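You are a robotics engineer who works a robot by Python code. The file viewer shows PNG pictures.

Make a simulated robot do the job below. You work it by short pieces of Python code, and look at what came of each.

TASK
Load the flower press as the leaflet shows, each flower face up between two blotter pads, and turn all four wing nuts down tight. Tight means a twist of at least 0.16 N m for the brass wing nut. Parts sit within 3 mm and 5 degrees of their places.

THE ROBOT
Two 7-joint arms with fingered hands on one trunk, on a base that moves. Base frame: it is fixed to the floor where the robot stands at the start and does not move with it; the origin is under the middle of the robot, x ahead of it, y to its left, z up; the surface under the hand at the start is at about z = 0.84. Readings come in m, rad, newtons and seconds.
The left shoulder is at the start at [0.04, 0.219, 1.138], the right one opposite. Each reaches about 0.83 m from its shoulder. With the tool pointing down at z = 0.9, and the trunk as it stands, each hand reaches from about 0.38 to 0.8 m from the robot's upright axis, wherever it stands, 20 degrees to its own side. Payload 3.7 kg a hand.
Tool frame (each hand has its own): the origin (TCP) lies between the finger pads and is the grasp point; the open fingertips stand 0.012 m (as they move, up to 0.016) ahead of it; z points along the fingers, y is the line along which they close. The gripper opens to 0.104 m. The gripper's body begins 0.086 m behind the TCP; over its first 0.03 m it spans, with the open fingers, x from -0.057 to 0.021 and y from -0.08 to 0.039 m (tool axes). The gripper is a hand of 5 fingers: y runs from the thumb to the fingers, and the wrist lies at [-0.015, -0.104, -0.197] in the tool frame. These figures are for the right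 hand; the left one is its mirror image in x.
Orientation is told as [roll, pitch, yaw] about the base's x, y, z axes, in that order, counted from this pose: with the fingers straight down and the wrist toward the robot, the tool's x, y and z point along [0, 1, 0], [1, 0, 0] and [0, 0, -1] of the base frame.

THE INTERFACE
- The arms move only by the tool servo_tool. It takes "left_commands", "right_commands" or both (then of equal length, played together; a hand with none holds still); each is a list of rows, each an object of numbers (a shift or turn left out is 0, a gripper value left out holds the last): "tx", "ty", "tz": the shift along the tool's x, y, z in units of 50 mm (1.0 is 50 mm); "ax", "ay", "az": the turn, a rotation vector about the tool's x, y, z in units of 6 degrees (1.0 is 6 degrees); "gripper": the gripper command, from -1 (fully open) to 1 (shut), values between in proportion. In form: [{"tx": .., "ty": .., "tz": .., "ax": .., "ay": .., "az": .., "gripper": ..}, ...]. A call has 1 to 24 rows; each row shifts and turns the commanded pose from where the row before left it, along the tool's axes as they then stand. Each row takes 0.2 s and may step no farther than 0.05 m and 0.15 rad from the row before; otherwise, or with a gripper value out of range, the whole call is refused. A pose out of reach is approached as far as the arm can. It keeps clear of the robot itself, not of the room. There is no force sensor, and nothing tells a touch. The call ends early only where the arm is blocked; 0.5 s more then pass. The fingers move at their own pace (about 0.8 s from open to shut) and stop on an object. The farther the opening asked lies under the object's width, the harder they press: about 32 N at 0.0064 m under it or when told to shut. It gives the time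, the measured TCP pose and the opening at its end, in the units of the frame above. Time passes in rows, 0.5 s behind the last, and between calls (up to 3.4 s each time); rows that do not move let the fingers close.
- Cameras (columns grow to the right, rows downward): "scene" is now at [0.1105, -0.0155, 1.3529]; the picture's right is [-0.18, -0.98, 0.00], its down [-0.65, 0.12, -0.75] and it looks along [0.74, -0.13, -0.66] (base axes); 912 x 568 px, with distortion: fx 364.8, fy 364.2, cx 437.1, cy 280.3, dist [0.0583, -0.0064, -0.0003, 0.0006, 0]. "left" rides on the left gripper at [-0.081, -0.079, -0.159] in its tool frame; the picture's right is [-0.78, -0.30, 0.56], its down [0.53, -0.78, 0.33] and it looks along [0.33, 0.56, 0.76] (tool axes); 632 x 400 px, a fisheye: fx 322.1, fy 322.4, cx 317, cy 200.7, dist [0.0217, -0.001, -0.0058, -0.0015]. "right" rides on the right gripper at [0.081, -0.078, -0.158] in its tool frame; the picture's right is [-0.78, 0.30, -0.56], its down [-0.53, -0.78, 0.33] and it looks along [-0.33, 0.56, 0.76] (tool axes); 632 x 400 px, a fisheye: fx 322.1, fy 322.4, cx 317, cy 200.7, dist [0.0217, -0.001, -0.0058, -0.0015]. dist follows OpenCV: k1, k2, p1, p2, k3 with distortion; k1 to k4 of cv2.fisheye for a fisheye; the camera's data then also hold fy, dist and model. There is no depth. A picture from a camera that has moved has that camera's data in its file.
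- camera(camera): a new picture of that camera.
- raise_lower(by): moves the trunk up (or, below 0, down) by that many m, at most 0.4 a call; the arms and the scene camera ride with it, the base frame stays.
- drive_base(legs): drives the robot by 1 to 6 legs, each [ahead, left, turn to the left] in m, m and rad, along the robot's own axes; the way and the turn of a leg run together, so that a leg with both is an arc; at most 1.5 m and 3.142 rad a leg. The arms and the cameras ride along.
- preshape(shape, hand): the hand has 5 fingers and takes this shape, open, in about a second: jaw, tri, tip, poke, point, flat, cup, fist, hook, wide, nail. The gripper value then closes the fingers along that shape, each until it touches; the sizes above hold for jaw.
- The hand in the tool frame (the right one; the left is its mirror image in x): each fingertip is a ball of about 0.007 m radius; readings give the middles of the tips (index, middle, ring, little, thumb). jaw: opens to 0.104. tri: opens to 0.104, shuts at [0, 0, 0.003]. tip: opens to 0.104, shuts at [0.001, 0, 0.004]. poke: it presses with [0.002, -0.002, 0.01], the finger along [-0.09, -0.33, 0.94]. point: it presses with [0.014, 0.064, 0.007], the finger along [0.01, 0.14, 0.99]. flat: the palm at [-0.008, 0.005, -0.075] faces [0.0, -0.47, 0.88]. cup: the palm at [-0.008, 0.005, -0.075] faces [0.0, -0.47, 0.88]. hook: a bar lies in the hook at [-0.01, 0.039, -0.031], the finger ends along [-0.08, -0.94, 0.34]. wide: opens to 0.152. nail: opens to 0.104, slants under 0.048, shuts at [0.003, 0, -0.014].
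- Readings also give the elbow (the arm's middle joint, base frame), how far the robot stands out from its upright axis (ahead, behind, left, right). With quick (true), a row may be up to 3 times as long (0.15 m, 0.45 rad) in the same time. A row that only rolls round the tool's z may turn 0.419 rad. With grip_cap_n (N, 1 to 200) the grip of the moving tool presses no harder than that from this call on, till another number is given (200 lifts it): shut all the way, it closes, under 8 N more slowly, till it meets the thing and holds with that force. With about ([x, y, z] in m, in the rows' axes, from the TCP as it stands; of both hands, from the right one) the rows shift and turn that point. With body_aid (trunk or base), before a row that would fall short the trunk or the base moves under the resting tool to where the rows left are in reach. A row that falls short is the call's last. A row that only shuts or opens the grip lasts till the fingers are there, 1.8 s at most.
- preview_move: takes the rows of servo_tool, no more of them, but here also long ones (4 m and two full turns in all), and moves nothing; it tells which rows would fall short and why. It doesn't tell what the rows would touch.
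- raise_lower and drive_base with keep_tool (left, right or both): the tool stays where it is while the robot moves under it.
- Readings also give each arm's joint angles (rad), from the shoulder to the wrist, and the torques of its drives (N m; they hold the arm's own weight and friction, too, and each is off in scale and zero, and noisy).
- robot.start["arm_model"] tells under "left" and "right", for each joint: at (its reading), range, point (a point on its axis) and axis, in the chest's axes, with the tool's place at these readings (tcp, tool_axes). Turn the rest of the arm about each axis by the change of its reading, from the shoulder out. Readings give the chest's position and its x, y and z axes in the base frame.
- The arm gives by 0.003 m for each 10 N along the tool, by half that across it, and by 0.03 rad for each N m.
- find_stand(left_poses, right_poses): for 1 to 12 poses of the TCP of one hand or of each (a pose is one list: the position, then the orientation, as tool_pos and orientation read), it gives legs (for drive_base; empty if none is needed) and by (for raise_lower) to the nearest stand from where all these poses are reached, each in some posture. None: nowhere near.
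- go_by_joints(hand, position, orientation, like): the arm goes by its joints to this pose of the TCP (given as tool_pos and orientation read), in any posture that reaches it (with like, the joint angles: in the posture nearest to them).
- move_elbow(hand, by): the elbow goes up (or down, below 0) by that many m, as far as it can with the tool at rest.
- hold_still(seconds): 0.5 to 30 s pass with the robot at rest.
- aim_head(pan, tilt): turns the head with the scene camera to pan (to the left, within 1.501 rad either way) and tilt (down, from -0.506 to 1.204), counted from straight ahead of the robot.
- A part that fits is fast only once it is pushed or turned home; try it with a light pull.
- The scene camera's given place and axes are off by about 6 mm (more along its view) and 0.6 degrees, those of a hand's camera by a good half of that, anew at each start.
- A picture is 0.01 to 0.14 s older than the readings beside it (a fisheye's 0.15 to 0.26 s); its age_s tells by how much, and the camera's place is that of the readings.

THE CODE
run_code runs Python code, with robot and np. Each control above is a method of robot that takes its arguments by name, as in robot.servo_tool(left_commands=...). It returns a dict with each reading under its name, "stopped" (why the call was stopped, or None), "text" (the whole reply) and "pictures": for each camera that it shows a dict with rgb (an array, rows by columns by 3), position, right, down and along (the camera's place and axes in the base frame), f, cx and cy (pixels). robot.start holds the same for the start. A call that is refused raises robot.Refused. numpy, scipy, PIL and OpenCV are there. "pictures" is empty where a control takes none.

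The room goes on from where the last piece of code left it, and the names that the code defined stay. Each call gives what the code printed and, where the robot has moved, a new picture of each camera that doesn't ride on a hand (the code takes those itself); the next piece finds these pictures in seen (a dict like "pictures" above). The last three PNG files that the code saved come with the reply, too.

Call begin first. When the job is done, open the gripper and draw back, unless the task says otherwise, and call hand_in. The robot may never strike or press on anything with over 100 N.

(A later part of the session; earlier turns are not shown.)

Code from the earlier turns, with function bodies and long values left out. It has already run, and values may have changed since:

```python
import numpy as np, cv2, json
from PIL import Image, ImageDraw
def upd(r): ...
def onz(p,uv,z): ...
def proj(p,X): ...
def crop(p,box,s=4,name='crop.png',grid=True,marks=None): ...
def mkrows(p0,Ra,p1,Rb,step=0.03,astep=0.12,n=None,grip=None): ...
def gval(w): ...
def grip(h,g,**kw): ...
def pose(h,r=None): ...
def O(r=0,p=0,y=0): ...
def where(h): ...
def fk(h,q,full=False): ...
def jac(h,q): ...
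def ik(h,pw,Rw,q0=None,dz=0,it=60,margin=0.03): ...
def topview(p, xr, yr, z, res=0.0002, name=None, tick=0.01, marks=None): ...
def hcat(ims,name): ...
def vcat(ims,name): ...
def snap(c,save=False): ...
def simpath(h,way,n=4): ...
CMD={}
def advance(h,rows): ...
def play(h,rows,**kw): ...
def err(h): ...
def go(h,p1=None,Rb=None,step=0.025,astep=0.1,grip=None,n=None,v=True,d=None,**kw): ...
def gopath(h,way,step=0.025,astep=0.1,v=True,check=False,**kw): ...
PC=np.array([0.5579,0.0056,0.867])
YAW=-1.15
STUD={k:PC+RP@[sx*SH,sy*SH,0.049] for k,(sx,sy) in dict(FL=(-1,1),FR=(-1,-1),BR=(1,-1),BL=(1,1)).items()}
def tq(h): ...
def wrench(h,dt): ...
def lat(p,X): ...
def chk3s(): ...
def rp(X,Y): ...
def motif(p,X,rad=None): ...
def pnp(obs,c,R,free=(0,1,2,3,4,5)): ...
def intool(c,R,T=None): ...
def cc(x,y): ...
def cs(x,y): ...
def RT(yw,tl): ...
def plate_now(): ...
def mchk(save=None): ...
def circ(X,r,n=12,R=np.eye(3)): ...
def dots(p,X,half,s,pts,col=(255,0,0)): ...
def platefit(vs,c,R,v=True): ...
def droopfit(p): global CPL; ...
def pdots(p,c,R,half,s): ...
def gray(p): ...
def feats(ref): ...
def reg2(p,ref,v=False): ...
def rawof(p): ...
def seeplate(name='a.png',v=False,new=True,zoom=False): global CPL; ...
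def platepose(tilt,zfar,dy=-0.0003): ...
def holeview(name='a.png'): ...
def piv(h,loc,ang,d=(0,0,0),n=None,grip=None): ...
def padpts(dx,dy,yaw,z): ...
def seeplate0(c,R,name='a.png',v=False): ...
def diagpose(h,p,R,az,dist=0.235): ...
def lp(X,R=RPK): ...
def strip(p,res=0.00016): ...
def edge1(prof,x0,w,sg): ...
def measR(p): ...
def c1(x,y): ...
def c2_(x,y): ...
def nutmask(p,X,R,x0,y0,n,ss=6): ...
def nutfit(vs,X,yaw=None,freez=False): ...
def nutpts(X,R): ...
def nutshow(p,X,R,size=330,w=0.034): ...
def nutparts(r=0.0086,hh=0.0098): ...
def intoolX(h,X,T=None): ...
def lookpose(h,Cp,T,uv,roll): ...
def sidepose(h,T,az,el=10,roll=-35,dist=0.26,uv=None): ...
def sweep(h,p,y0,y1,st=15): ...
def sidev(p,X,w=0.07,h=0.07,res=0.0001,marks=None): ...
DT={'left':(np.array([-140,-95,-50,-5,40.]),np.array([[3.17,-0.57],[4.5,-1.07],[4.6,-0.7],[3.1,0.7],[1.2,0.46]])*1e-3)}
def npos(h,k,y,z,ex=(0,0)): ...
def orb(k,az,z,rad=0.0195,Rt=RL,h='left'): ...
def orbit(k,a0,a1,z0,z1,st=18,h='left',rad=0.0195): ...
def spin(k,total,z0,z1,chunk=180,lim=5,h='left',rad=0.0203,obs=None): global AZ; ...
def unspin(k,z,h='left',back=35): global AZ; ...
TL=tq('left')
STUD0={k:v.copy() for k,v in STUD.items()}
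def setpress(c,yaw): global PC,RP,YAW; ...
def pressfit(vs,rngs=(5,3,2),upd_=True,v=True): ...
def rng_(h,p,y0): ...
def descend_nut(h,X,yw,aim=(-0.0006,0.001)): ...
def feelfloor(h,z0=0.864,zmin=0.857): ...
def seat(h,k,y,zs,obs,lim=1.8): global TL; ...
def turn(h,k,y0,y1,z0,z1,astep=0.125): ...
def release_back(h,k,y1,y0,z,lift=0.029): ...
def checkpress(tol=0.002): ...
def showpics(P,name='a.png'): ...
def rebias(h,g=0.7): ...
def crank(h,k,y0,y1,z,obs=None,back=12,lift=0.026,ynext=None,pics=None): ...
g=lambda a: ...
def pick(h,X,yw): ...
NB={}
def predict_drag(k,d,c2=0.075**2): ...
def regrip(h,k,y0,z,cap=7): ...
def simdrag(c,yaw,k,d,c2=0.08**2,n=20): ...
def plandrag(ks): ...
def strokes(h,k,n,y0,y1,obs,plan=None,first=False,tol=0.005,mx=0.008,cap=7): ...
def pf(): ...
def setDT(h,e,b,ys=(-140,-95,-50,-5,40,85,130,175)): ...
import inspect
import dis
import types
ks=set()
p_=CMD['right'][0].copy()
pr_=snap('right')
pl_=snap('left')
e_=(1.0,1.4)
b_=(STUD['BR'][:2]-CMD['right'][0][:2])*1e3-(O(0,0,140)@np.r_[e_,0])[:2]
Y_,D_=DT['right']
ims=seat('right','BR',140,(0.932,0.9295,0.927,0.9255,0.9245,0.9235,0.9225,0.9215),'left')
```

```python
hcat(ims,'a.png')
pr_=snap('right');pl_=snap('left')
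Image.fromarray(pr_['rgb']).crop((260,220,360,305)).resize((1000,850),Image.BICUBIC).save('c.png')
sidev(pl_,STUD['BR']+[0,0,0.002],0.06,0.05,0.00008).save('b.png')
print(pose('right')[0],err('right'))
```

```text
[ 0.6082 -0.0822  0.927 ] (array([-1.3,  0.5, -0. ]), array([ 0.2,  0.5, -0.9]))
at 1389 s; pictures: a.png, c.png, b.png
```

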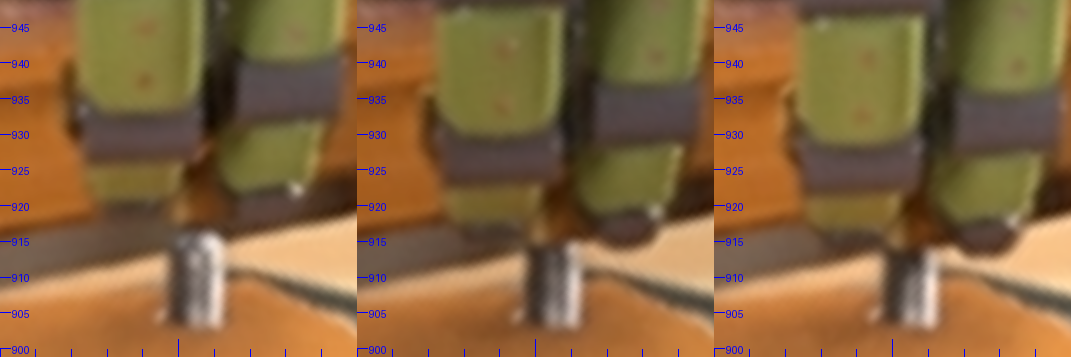

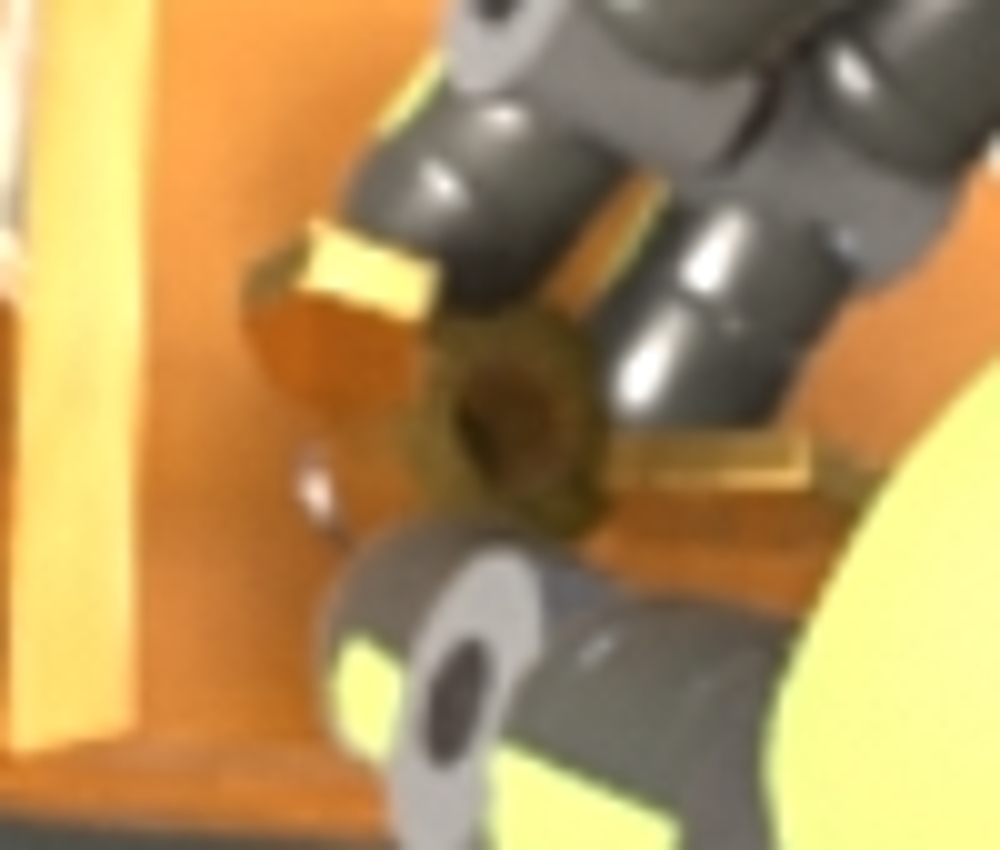

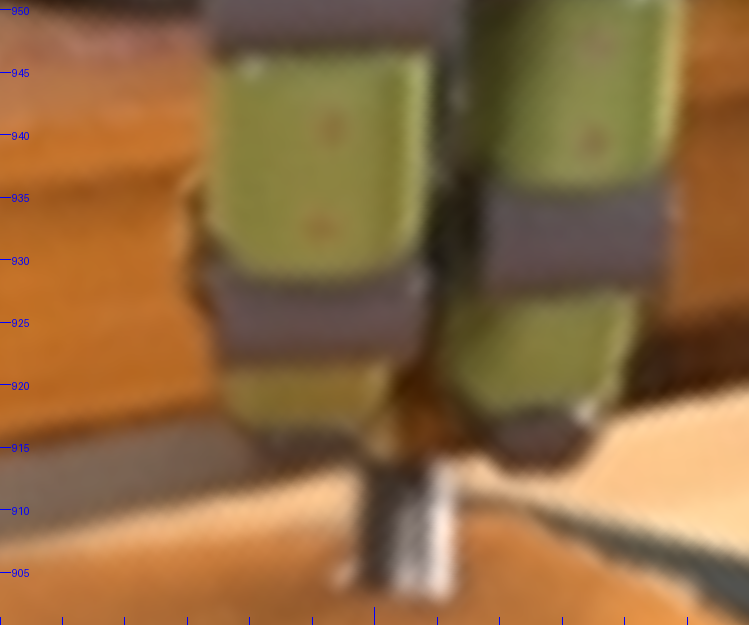

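```python
Y_,D_=DT['right'];DT['right']=(Y_,D_-np.array([0.0008,0.0013]))
ims=[]
for z in (0.9275,0.927,0.9255,0.9245,0.9235,0.9225):
    go('right',npos('right','BR',140,z),step=0.001,v=False);F=wrench('right',tq('right')-TL);upd(robot.hold_still(seconds=0.5));F=(F+wrench('right',tq('right')-TL))/2
    print(z,err('right')[0],F.round(1));ims.append(sidev(snap('left'),STUD['BR'],0.05,0.05,0.00016))
    if F[2]>2.2 and z<0.9274: break
hcat(ims,'a.png')
pr_=snap('right')
Image.fromarray(pr_['rgb']).crop((260,220,360,305)).resize((1000,850),Image.BICUBIC).save('c.png')
```

```text
0.9275 [-0.8  1.8 -1.1] [-0.5  0.3  0.2]
0.927 [-0.9  0.8 -2.1] [-0.5  0.2  0.7]
0.9255 [-1.4  1.7 -0.8] [-1.8  1.1 -0.1]
0.9245 [-1.4  1.8  0.4] [-0.2  0.2  0.1]
0.9235 [-1.2  1.4 -1.1] [-1.9  1.5  0.9]
0.9225 [-1.2  1.2 -0.5] [-1.4  2.1  3. ]
at 1396 s; pictures: scene, a.png, c.png
```

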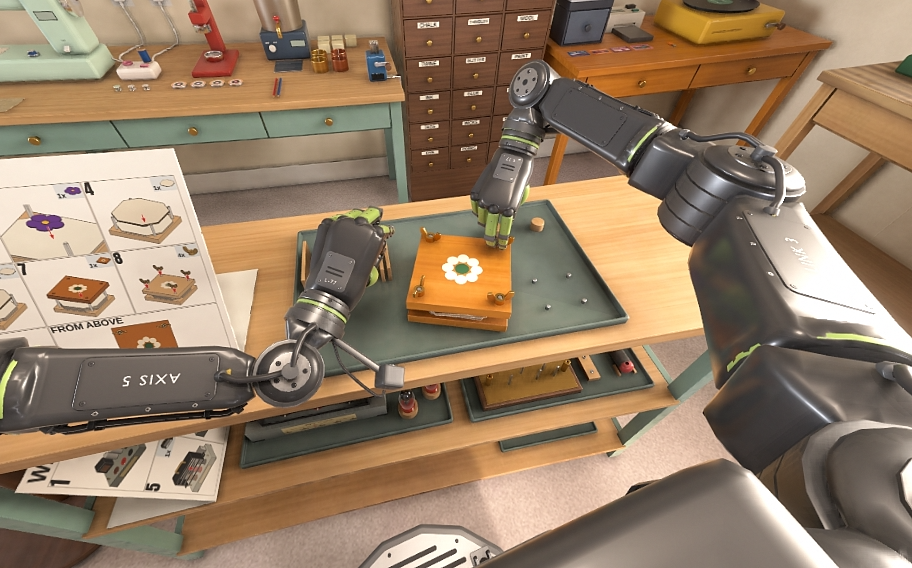

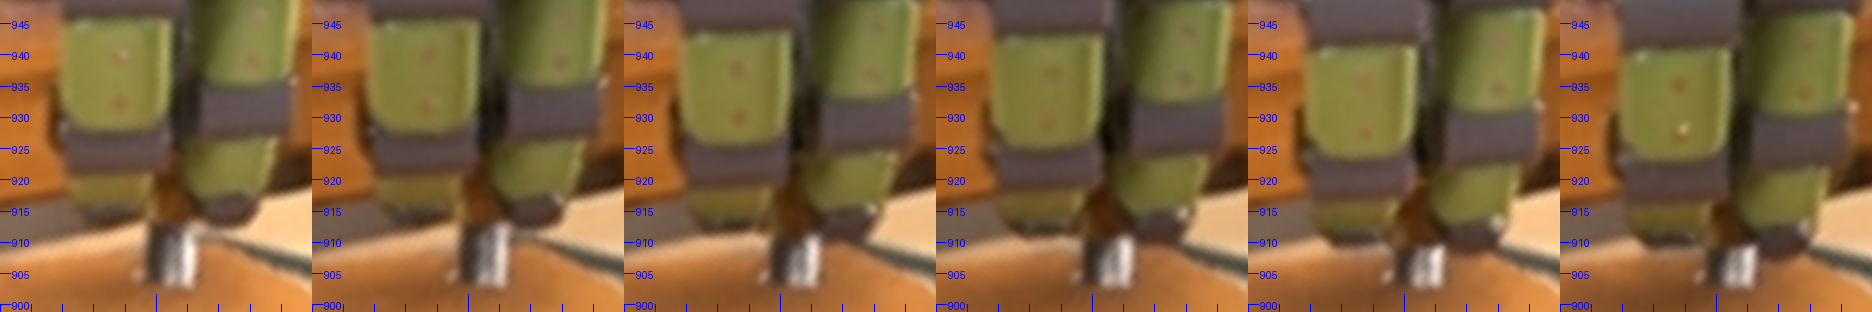

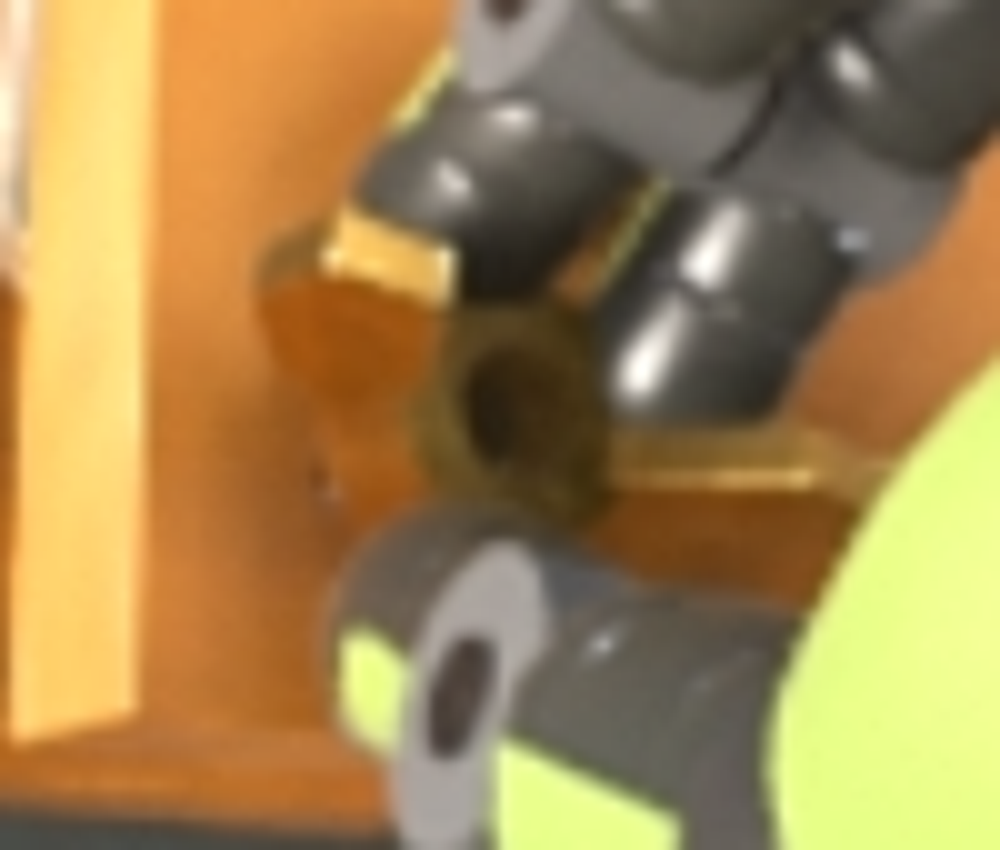

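```python
NB['BR']=0.9110
strokes('right','BR',1,140,-45,'left',first=True,tol=0.007)
print(NB)
```

```text
0 [-1.2  1.2 -0.5] [0.3 0.8 0.3] [[8, 11, 4], [-9, 11, 4], [0, -13, 3]] press [13.2 -4.8] dyaw -18.75 n 52 1 res 0.07
{'FR': 0.9052000000000001, 'BR': 0.910375}
at 1411 s; pictures: scene, a.png
```

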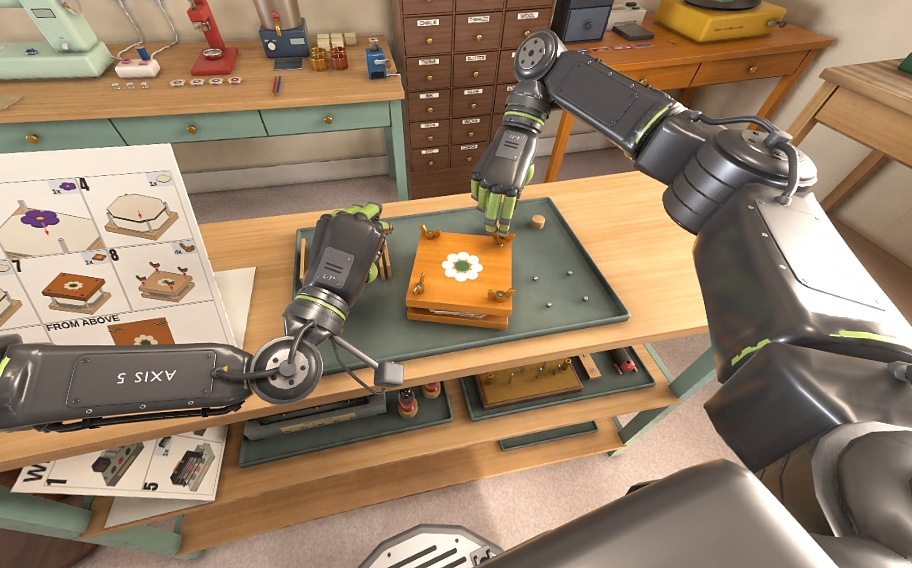

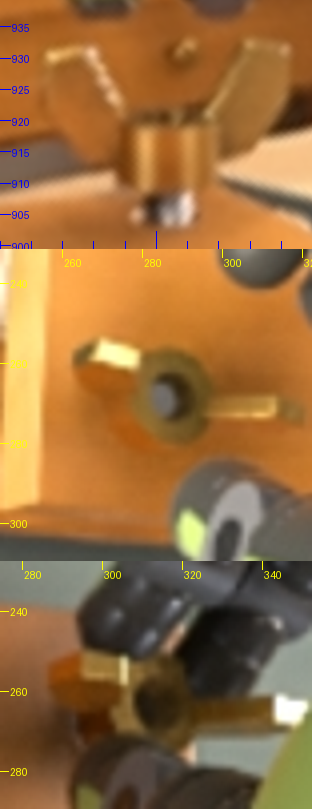

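```python
hs=[]
for i in range(3):
    upd(robot.hold_still(seconds=0.5))
    pr_=snap('right');X_=onz(pr_,(286.0,268.6),0.9204);hs.append(X_);print(X_,err('right')[0])
print(STUD['BR'],CMD['right'][0])
crop(pr_,(255,235,325,300),10,'c.png')
```

```text
[ 0.6064 -0.0796  0.9204] [-0.3 -0.2  0.1]
[ 0.6064 -0.0796  0.9204] [-0.3 -0.3  0.1]
[ 0.6064 -0.0795  0.9204] [-0.3 -0.3  0.1]
[ 0.6082 -0.0784  0.9163] [ 0.6103 -0.0814  0.9507]
at 1412 s; pictures: scene, c.png
```

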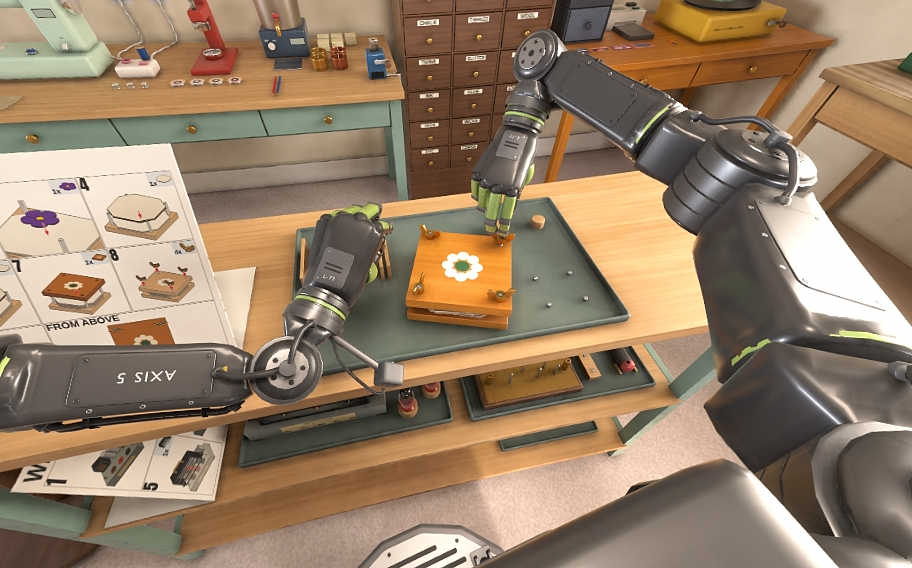

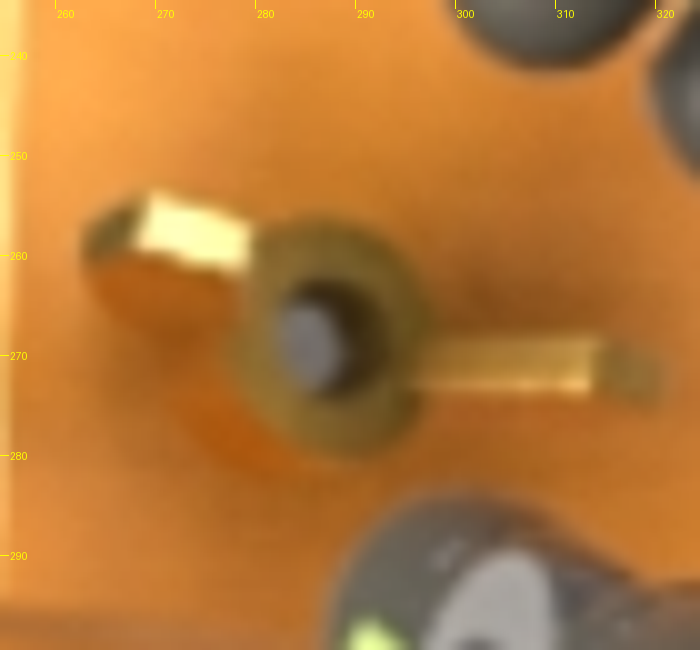

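```python
setDT('right',(1.4,-1.5),(1.0,0.5))
NB['BR']=0.9096
strokes('right','BR',3,138,-45,'left',tol=0.007)
print(NB)
```

```text
0 [-0.3  0.9  0.6] [ 0.2 -0.   1. ] [[7, 9, 4], [-9, 9, 4], [-2, -15, 3]] press [13.1 -4.8] dyaw -18.88 n 51 1 res 0.09
1 [-0.6  0.7  1.2] [ 0.3 -0.6  0.1] [[10, 7, 4], [-9, 10, 4], [0, -15, 3]] press [13.  -3.8] dyaw -18.99 n 53 1 res 0.07
2 [-0.7  1.2  1.3] [ 0.4 -1.3  1.6] [[10, 4, 4], [-10, 9, 4], [-1, -16, 2]] press [12.  -6.1] dyaw -19.73 n 52 1 res 0.11
{'FR': 0.9052000000000001, 'BR': 0.907725}
at 1467 s; pictures: scene, a.png
```

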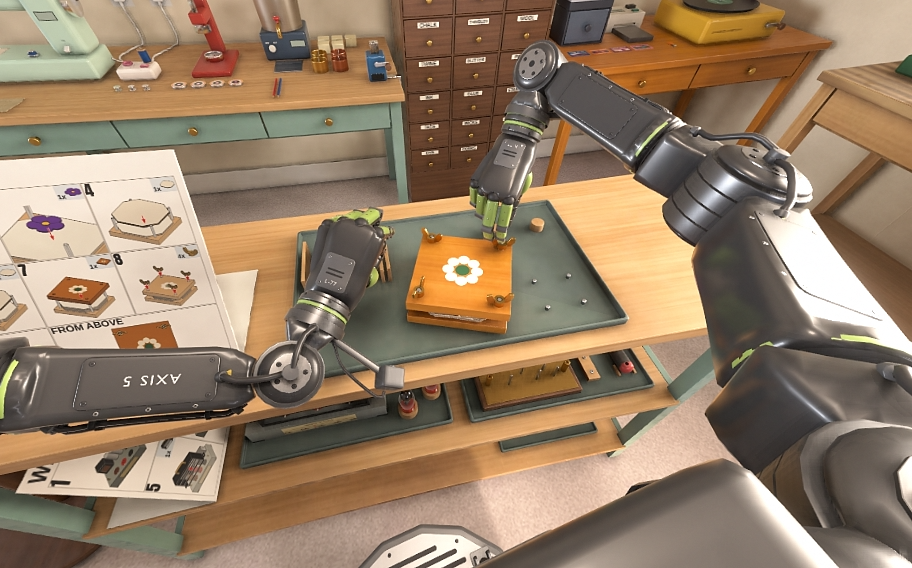

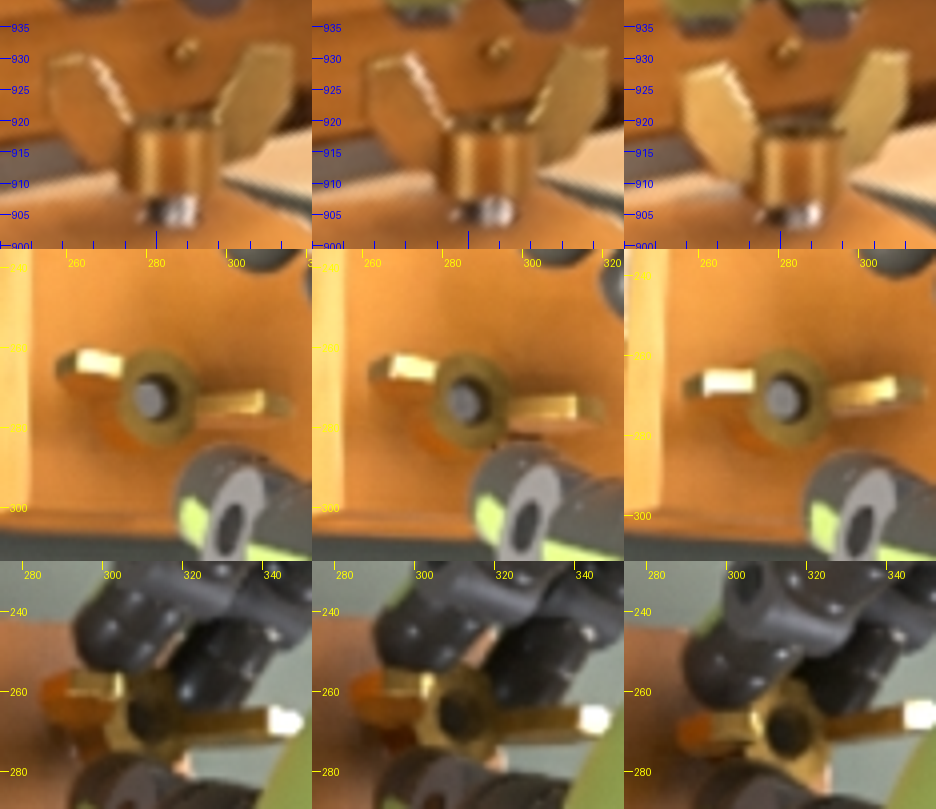

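```python
setDT('right',(1.4,-0.8),(1.0,0.5))
NB['BR']=0.9068
strokes('right','BR',3,140,-45,'left',tol=0.007)
print(NB)
```

```text
0 [-1.8  1.4 -0. ] [-0.6  0.5  0.6] [[9, 9, 4], [-10, 11, 4], [0, -13, 3]] press [11.3 -4.3] dyaw -19.95 n 50 1 res 0.07
1 [-1.5  0.8 -0.1] [ 0.3 -1.7  0.1] [[9, 5, 4], [-9, 9, 4], [-1, -15, 2]] press [10.1 -5.8] dyaw -20.78 n 51 1 res 0.14
2 [-1.8  0.1 -0.5] [-0.2 -2.5  0.1] [[9, 8, 4], [-9, 9, 4], [1, -15, 2]] press [ 9.8 -5.5] dyaw -22.65 n 51 1 res 0.06
{'FR': 0.9052000000000001, 'BR': 0.9049250000000001}
at 1522 s; pictures: scene, a.png
```

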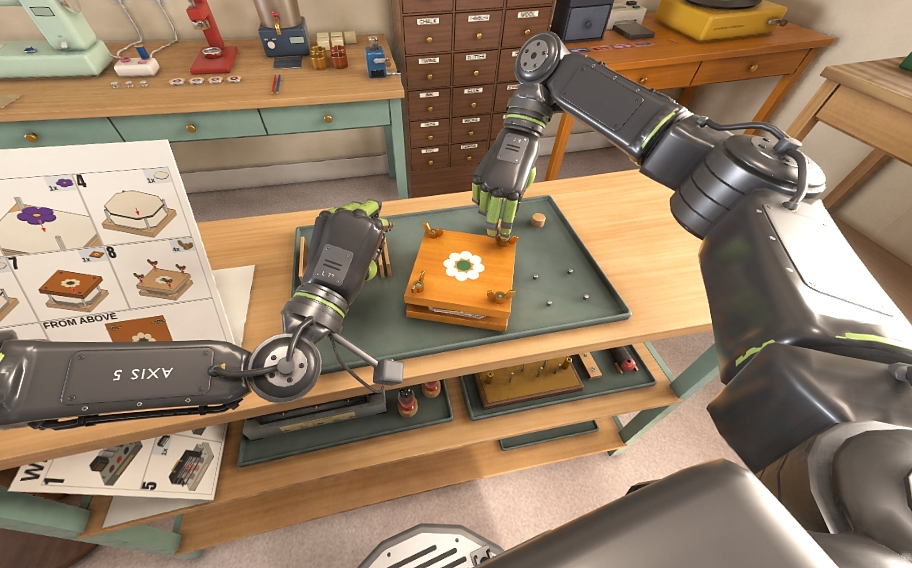

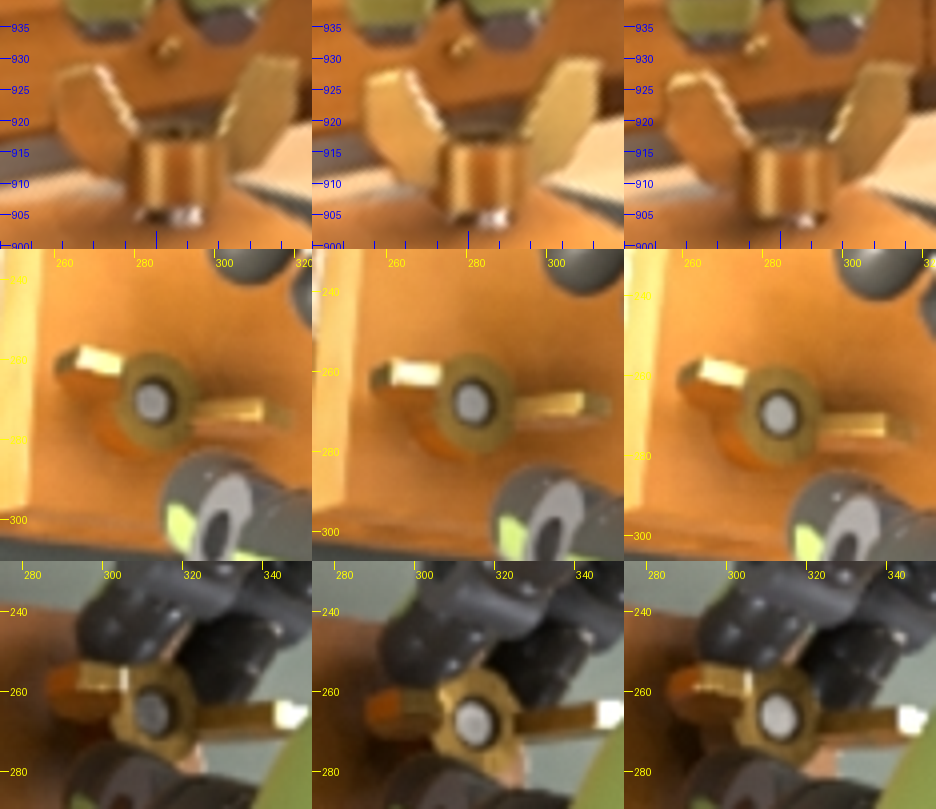

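```python
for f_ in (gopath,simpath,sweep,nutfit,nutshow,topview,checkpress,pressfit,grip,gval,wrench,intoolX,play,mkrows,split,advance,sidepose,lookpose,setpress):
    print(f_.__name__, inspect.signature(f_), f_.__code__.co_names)
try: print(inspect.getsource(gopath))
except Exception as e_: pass
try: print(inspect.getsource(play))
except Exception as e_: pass
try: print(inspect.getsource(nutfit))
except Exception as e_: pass
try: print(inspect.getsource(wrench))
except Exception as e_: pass
print(STUD,STUD0,PC,YAW)
where('left');where('right')
```

```text
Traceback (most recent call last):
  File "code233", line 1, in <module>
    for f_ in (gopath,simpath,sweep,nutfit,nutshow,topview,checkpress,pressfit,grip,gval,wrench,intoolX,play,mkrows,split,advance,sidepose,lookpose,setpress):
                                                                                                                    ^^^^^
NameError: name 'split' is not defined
at 1522 s; pictures: none, as the robot has not moved
```

```python
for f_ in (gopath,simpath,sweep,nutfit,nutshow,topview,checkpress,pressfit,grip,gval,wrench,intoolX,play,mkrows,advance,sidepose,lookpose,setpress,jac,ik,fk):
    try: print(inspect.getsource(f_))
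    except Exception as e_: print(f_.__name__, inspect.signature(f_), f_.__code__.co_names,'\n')
print(STUD,STUD0,PC,YAW)
where('left');where('right')
```

```text
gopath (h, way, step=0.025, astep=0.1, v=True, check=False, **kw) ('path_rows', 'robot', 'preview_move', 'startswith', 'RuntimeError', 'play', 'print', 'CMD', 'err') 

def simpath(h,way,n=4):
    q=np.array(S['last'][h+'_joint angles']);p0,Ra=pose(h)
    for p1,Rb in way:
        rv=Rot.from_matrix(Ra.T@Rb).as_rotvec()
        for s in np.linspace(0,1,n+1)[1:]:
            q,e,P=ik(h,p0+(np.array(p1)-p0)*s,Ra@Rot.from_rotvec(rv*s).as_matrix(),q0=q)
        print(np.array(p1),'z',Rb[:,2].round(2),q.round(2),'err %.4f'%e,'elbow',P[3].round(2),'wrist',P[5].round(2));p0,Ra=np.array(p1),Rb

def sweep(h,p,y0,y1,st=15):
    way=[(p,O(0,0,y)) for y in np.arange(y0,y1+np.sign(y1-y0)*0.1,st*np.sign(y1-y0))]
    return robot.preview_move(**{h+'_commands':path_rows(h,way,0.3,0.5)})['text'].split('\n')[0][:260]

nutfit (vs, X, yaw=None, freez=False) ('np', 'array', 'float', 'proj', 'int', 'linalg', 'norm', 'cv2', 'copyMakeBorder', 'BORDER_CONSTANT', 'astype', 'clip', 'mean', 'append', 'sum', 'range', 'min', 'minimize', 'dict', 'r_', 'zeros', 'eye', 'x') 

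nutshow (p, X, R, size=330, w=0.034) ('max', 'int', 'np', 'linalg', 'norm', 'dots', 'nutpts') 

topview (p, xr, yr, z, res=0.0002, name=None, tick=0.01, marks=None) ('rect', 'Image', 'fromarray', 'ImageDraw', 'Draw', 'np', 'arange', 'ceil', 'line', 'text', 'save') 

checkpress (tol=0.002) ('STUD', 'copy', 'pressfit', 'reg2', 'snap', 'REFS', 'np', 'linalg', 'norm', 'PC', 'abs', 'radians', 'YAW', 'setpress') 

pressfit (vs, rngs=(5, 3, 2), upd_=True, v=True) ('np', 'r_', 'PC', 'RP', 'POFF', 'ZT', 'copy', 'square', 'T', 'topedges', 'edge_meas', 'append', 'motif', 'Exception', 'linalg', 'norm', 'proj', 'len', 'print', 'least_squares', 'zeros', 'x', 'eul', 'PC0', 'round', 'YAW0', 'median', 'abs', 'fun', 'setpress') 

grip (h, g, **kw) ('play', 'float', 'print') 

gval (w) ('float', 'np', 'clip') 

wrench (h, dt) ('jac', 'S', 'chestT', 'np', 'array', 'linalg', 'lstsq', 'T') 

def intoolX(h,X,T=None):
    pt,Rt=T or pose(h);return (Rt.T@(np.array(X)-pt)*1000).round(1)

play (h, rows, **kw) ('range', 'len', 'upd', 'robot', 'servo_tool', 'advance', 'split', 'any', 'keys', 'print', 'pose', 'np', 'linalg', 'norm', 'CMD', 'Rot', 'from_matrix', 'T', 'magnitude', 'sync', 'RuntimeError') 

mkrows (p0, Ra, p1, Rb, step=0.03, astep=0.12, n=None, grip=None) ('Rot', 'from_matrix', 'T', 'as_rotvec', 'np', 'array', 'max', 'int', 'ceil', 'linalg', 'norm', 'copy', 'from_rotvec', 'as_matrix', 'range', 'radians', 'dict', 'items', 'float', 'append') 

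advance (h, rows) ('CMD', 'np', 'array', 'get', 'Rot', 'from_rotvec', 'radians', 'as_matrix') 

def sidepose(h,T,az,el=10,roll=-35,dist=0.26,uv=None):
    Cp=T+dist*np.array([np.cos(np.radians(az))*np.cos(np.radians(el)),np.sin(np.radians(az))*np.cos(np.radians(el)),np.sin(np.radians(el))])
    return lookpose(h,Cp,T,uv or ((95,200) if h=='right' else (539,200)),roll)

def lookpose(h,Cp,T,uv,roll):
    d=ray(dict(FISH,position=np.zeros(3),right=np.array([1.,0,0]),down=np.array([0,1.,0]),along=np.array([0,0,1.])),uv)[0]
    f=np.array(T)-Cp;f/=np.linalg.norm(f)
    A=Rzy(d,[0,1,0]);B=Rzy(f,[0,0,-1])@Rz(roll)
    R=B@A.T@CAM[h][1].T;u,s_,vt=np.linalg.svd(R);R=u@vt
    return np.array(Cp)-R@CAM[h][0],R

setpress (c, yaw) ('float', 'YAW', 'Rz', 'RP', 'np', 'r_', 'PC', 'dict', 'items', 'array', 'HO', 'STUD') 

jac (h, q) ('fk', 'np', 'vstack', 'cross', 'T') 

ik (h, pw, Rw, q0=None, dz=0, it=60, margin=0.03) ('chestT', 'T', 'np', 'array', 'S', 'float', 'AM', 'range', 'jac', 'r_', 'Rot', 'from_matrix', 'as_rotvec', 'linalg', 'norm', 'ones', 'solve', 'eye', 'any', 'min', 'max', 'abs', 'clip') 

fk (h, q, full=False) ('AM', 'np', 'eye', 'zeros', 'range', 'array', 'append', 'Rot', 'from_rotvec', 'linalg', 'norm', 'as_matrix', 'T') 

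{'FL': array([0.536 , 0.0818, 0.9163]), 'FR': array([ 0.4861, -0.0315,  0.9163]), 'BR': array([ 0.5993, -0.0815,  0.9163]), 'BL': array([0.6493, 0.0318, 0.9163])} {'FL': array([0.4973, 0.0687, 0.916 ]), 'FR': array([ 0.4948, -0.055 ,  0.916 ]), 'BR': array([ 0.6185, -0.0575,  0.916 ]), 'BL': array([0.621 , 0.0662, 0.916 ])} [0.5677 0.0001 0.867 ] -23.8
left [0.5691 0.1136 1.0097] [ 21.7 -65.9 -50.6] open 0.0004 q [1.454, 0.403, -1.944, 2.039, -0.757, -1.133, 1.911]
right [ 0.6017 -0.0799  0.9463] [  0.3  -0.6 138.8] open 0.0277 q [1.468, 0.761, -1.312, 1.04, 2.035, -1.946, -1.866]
at 1522 s; pictures: none, as the robot has not moved
```

```python
gopath('right',[(np.r_[CMD['right'][0][:2],1.0],O(0,0,140)),(np.array([0.575,-0.10,1.02]),O(0,0,90)),(np.array([0.56,-0.09,1.02]),O(0,0,50))],check=True)
way=[(CMD['left'][0]+[0,0.02,0.04],CMD['left'][1]),(np.array([0.555,0.12,1.05]),O(0,0,-40))]
simpath('left',way)
gopath('left',way,check=True)
upd(robot.preshape(shape='tri',hand='left'))
grip('left',gval(0.026),grip_cap_n=7)
upd(robot.hold_still(seconds=0.5))
pr_=snap('right');pl_=snap('left');ps_=snap('scene')
vcat([Image.fromarray(pr_['rgb']),Image.fromarray(pl_['rgb'])],'a.png')
```

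```text
right cmd [ 0.56 -0.09  1.02] err [-1.1  1.3  1.7] [ 0.2  0.6 -1.1] open 0.0277
[0.5704 0.1328 1.0482] z [ 0.82 -0.42 -0.38] [ 1.54  0.48 -1.92  2.09 -0.69 -1.07  1.92] err 0.0000 elbow [0.35 0.54 1.12] wrist [0.39 0.26 1.03]
[0.555 0.12  1.05 ] z [ 0.  0. -1.] [ 2.3   0.12 -2.13  1.62  2.02 -0.6   0.5 ] err 0.0000 elbow [0.32 0.42 1.34] wrist [0.48 0.2  1.25]
left cmd [0.555 0.12  1.05 ] err [-1.6  2.1  0.7] [-0.2 -0.   0.2] open 0.0004
left open 0.0276
at 1533 s; pictures: scene, a.png
```

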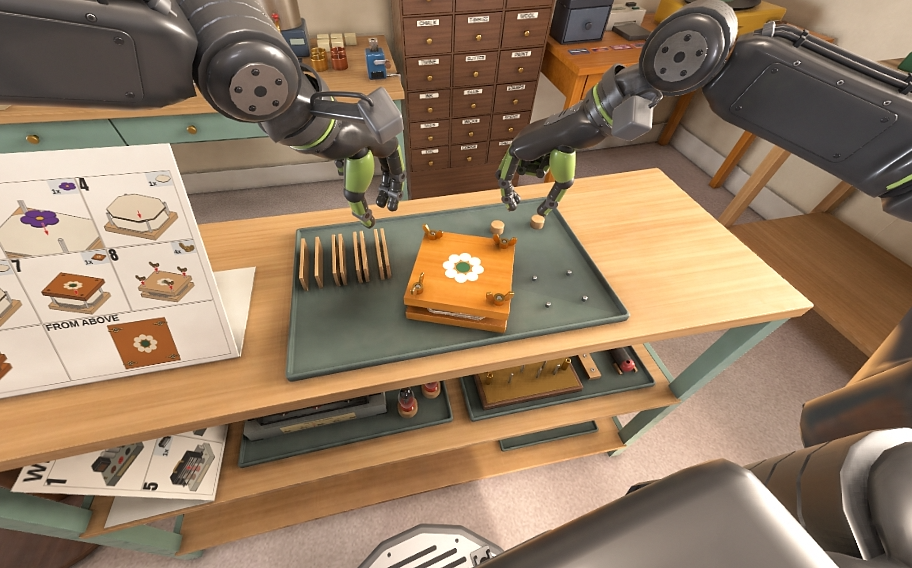

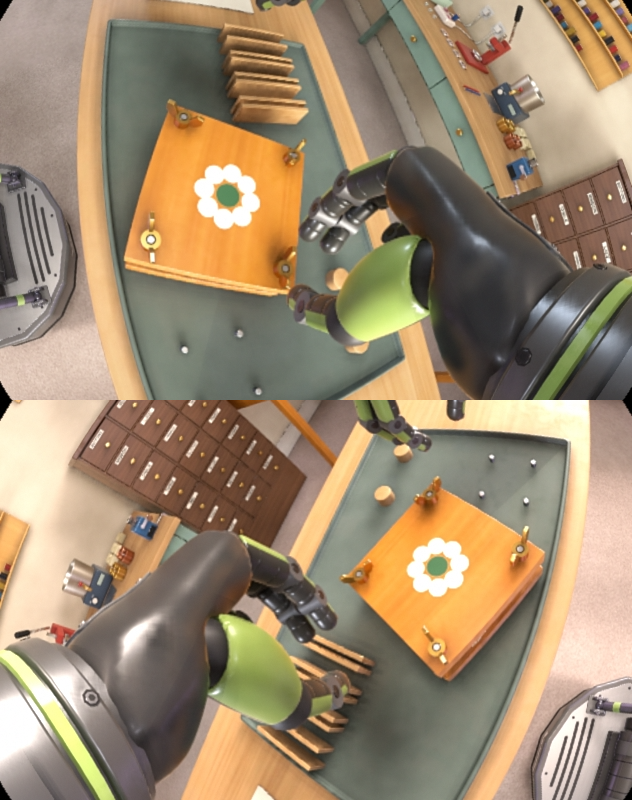

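```python
def nutviews(p,z=0.9265,half=0.026,res=0.00016):
    return [topview(p,(STUD[k][0]-half,STUD[k][0]+half),(STUD[k][1]-half,STUD[k][1]+half),z,res=res) for k in ('FL','BL','BR','FR')]
pressfit([pr_,pl_],upd_=False)
r1=nutviews(pr_);r2=nutviews(pl_)
vcat([hcat(r1,'t.png'),hcat(r2,'t.png')],'a.png')
```

```text
press [ 9.7 -6.9] dyaw -22.7 n 107 2 res 0.32
at 1533 s; pictures: t.png, a.png
```

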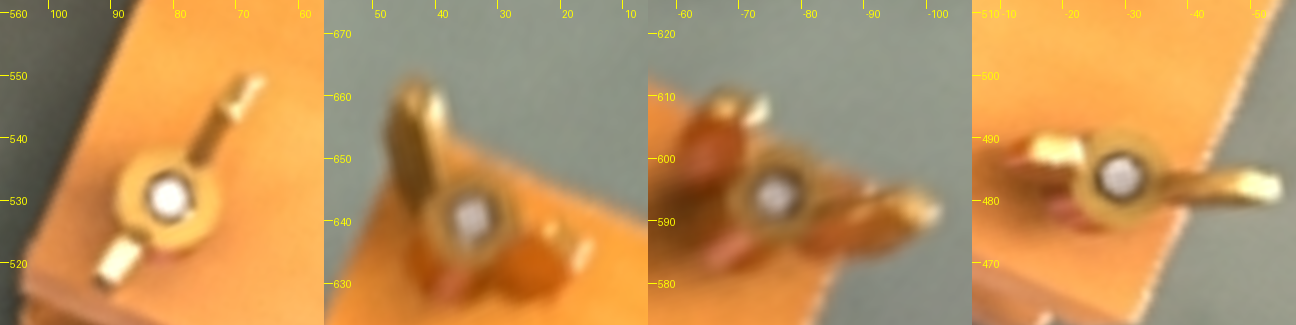

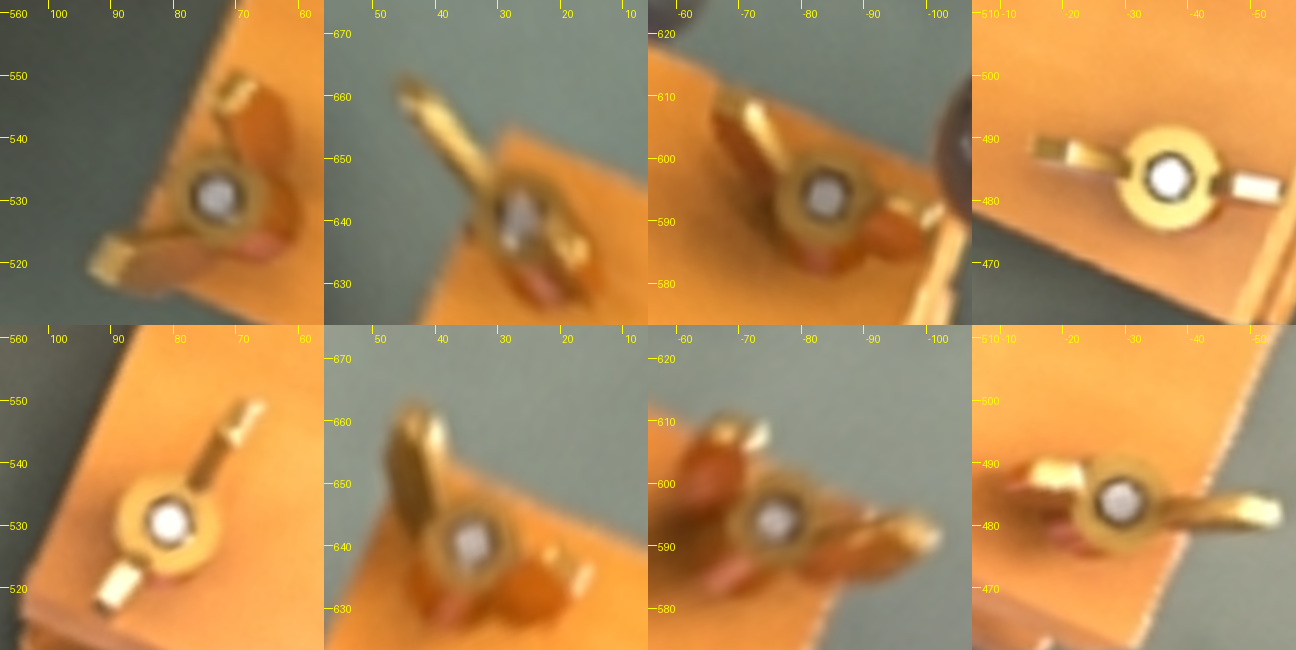

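```python
pressfit([pr_,pl_])
setDT('left',(-1.4,-1.0),(0,0),ys=(-185,-140,-95,-50,-5,40,85))
setDT('right',(1.4,-1.0),(0,0))
wl=[(np.r_[STUD['FL'][:2]+[0,0.02],1.02],O(0,0,-80)),(npos('left','FL',-118,0.99),O(0,0,-118)),(npos('left','FL',-118,0.95),O(0,0,-118))]
simpath('left',wl)
gopath('left',wl,check=True)
gopath('right',[(np.array([0.58,-0.09,1.01]),O(0,0,95)),(npos('right','BR',140,0.99),O(0,0,140)),(npos('right','BR',140,0.95),O(0,0,140))],check=True)
rebias('left');rebias('right')
go('left',npos('left','FL',-118,0.948));go('right',npos('right','BR',140,0.948))
upd(robot.hold_still(seconds=0.5))
pr_=snap('right');pl_=snap('left')
print(err('left'),err('right'))
def hubview(p,k,z=0.9163,half=0.024,res=0.0001):
    return topview(p,(STUD[k][0]-half,STUD[k][0]+half),(STUD[k][1]-half,STUD[k][1]+half),z,res=res,tick=0.005)
hcat([hubview(pl_,'FL'),hubview(pr_,'BR')],'a.png');print(STUD)
```

```text
press [ 9.7 -6.9] dyaw -22.7 n 107 2 res 0.32
[0.536  0.1004 1.02  ] z [ 0.  0. -1.] [ 1.87  0.2  -1.73  1.44  2.12 -0.91 -0.41] err 0.0000 elbow [0.38 0.45 1.23] wrist [0.53 0.21 1.22]
[0.5367 0.0789 0.99  ] z [ 0.  0. -1.] [ 1.68 -0.05 -1.57  0.98  2.26 -1.38 -1.22] err 0.0000 elbow [0.4  0.38 1.17] wrist [0.6  0.16 1.19]
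[0.5367 0.0789 0.95  ] z [ 0.  0. -1.] [ 1.61 -0.04 -1.61  1.    2.23 -1.32 -1.24] err 0.0001 elbow [0.4  0.38 1.15] wrist [0.6  0.16 1.15]
left cmd [0.5367 0.0789 0.95  ] err [ 0.5 -0.3  1.4] [-0.2 -0.  -0. ] open 0.0275
right cmd [ 0.5994 -0.0813  0.95  ] err [-1.2  0.7  1.7] [ 0.3  0.4 -0.9] open 0.0277
left cmd [0.5367 0.0789 0.948 ] err [-0.7  0.4 -0.4] [-0.2 -0.  -0. ] open 0.0275
right cmd [ 0.5994 -0.0813  0.948 ] err [1.3 1.4 1.5] [ 0.3  0.4 -0.9] open 0.0277
(array([-0.8,  0.3, -0.3]), array([-0.2, -0. , -0. ])) (array([1.3, 1.5, 1.6]), array([ 0.3,  0.4, -0.9]))
{'FL': array([0.536 , 0.0804, 0.9163]), 'FR': array([ 0.486 , -0.0329,  0.9163]), 'BR': array([ 0.5992, -0.0829,  0.9163]), 'BL': array([0.6493, 0.0303, 0.9163])}
at 1543 s; pictures: scene, a.png
```

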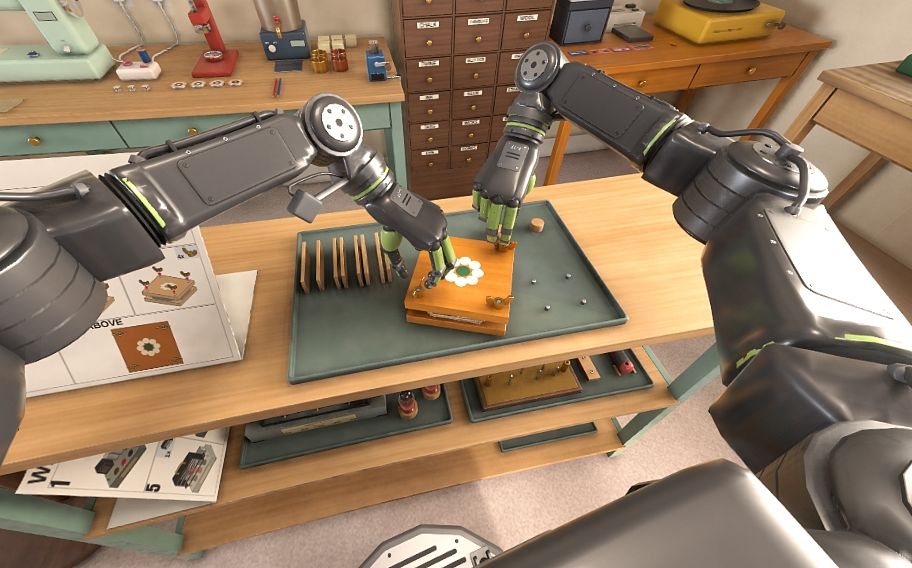

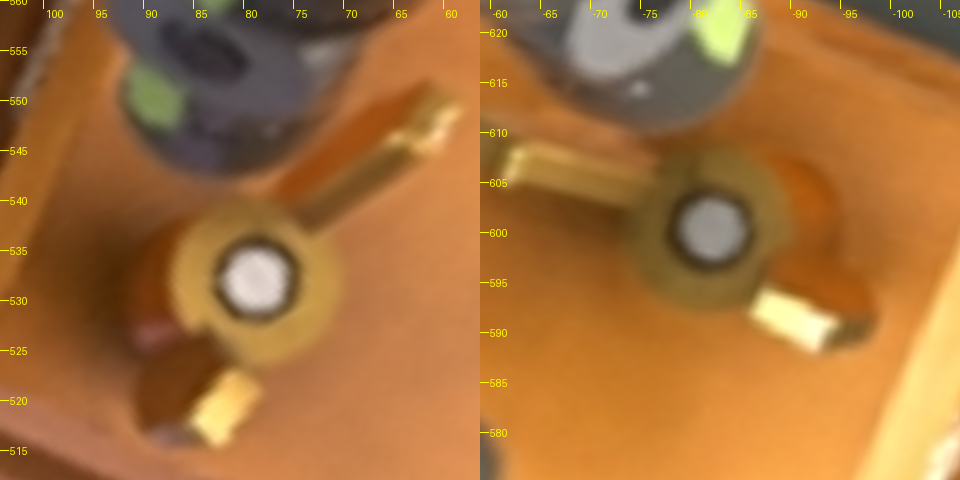

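```python
setDT('left',(-1.4,-1.0),(3.4,1.9),ys=(-185,-140,-95,-50,-5,40,85))
setDT('right',(1.4,-1.0),(0.0,0.5))
def down(h,k,y,z=0.917):
    go(h,npos(h,k,y,z+0.018),O(0,0,y),step=0.008,v=False);upd(robot.hold_still(seconds=0.5));t0=tq(h)
    go(h,npos(h,k,y,z+0.004),step=0.005,v=False);F=wrench(h,tq(h)-t0);print(h,'F',F.round(1),err(h)[0])
    if F[2]>3.8: raise RuntimeError('contact')
    go(h,npos(h,k,y,z),step=0.002,v=False);F=wrench(h,tq(h)-t0);print(h,'F',F.round(1),err(h)[0])
down('left','FL',-118,0.9172);down('right','BR',140,0.9165)
pl_=snap('left');pr_=snap('right')
hcat([crop(pl_,(270,215,370,305),6,'t.png'),crop(pr_,(262,215,362,305),6,'t.png')],'a.png')
```

```text
left F [0.  0.7 0.9] [-1.3  0.7 -0. ]
left F [-0.1  0.1  0.1] [-1.7  1.6 -0.7]
right F [ 0.2 -0.   0. ] [ 0.5 -0.  -1.1]
right F [-0.   0.5  1.2] [-0.5  0.9 -0.1]
at 1549 s; pictures: scene, t.png, a.png
```

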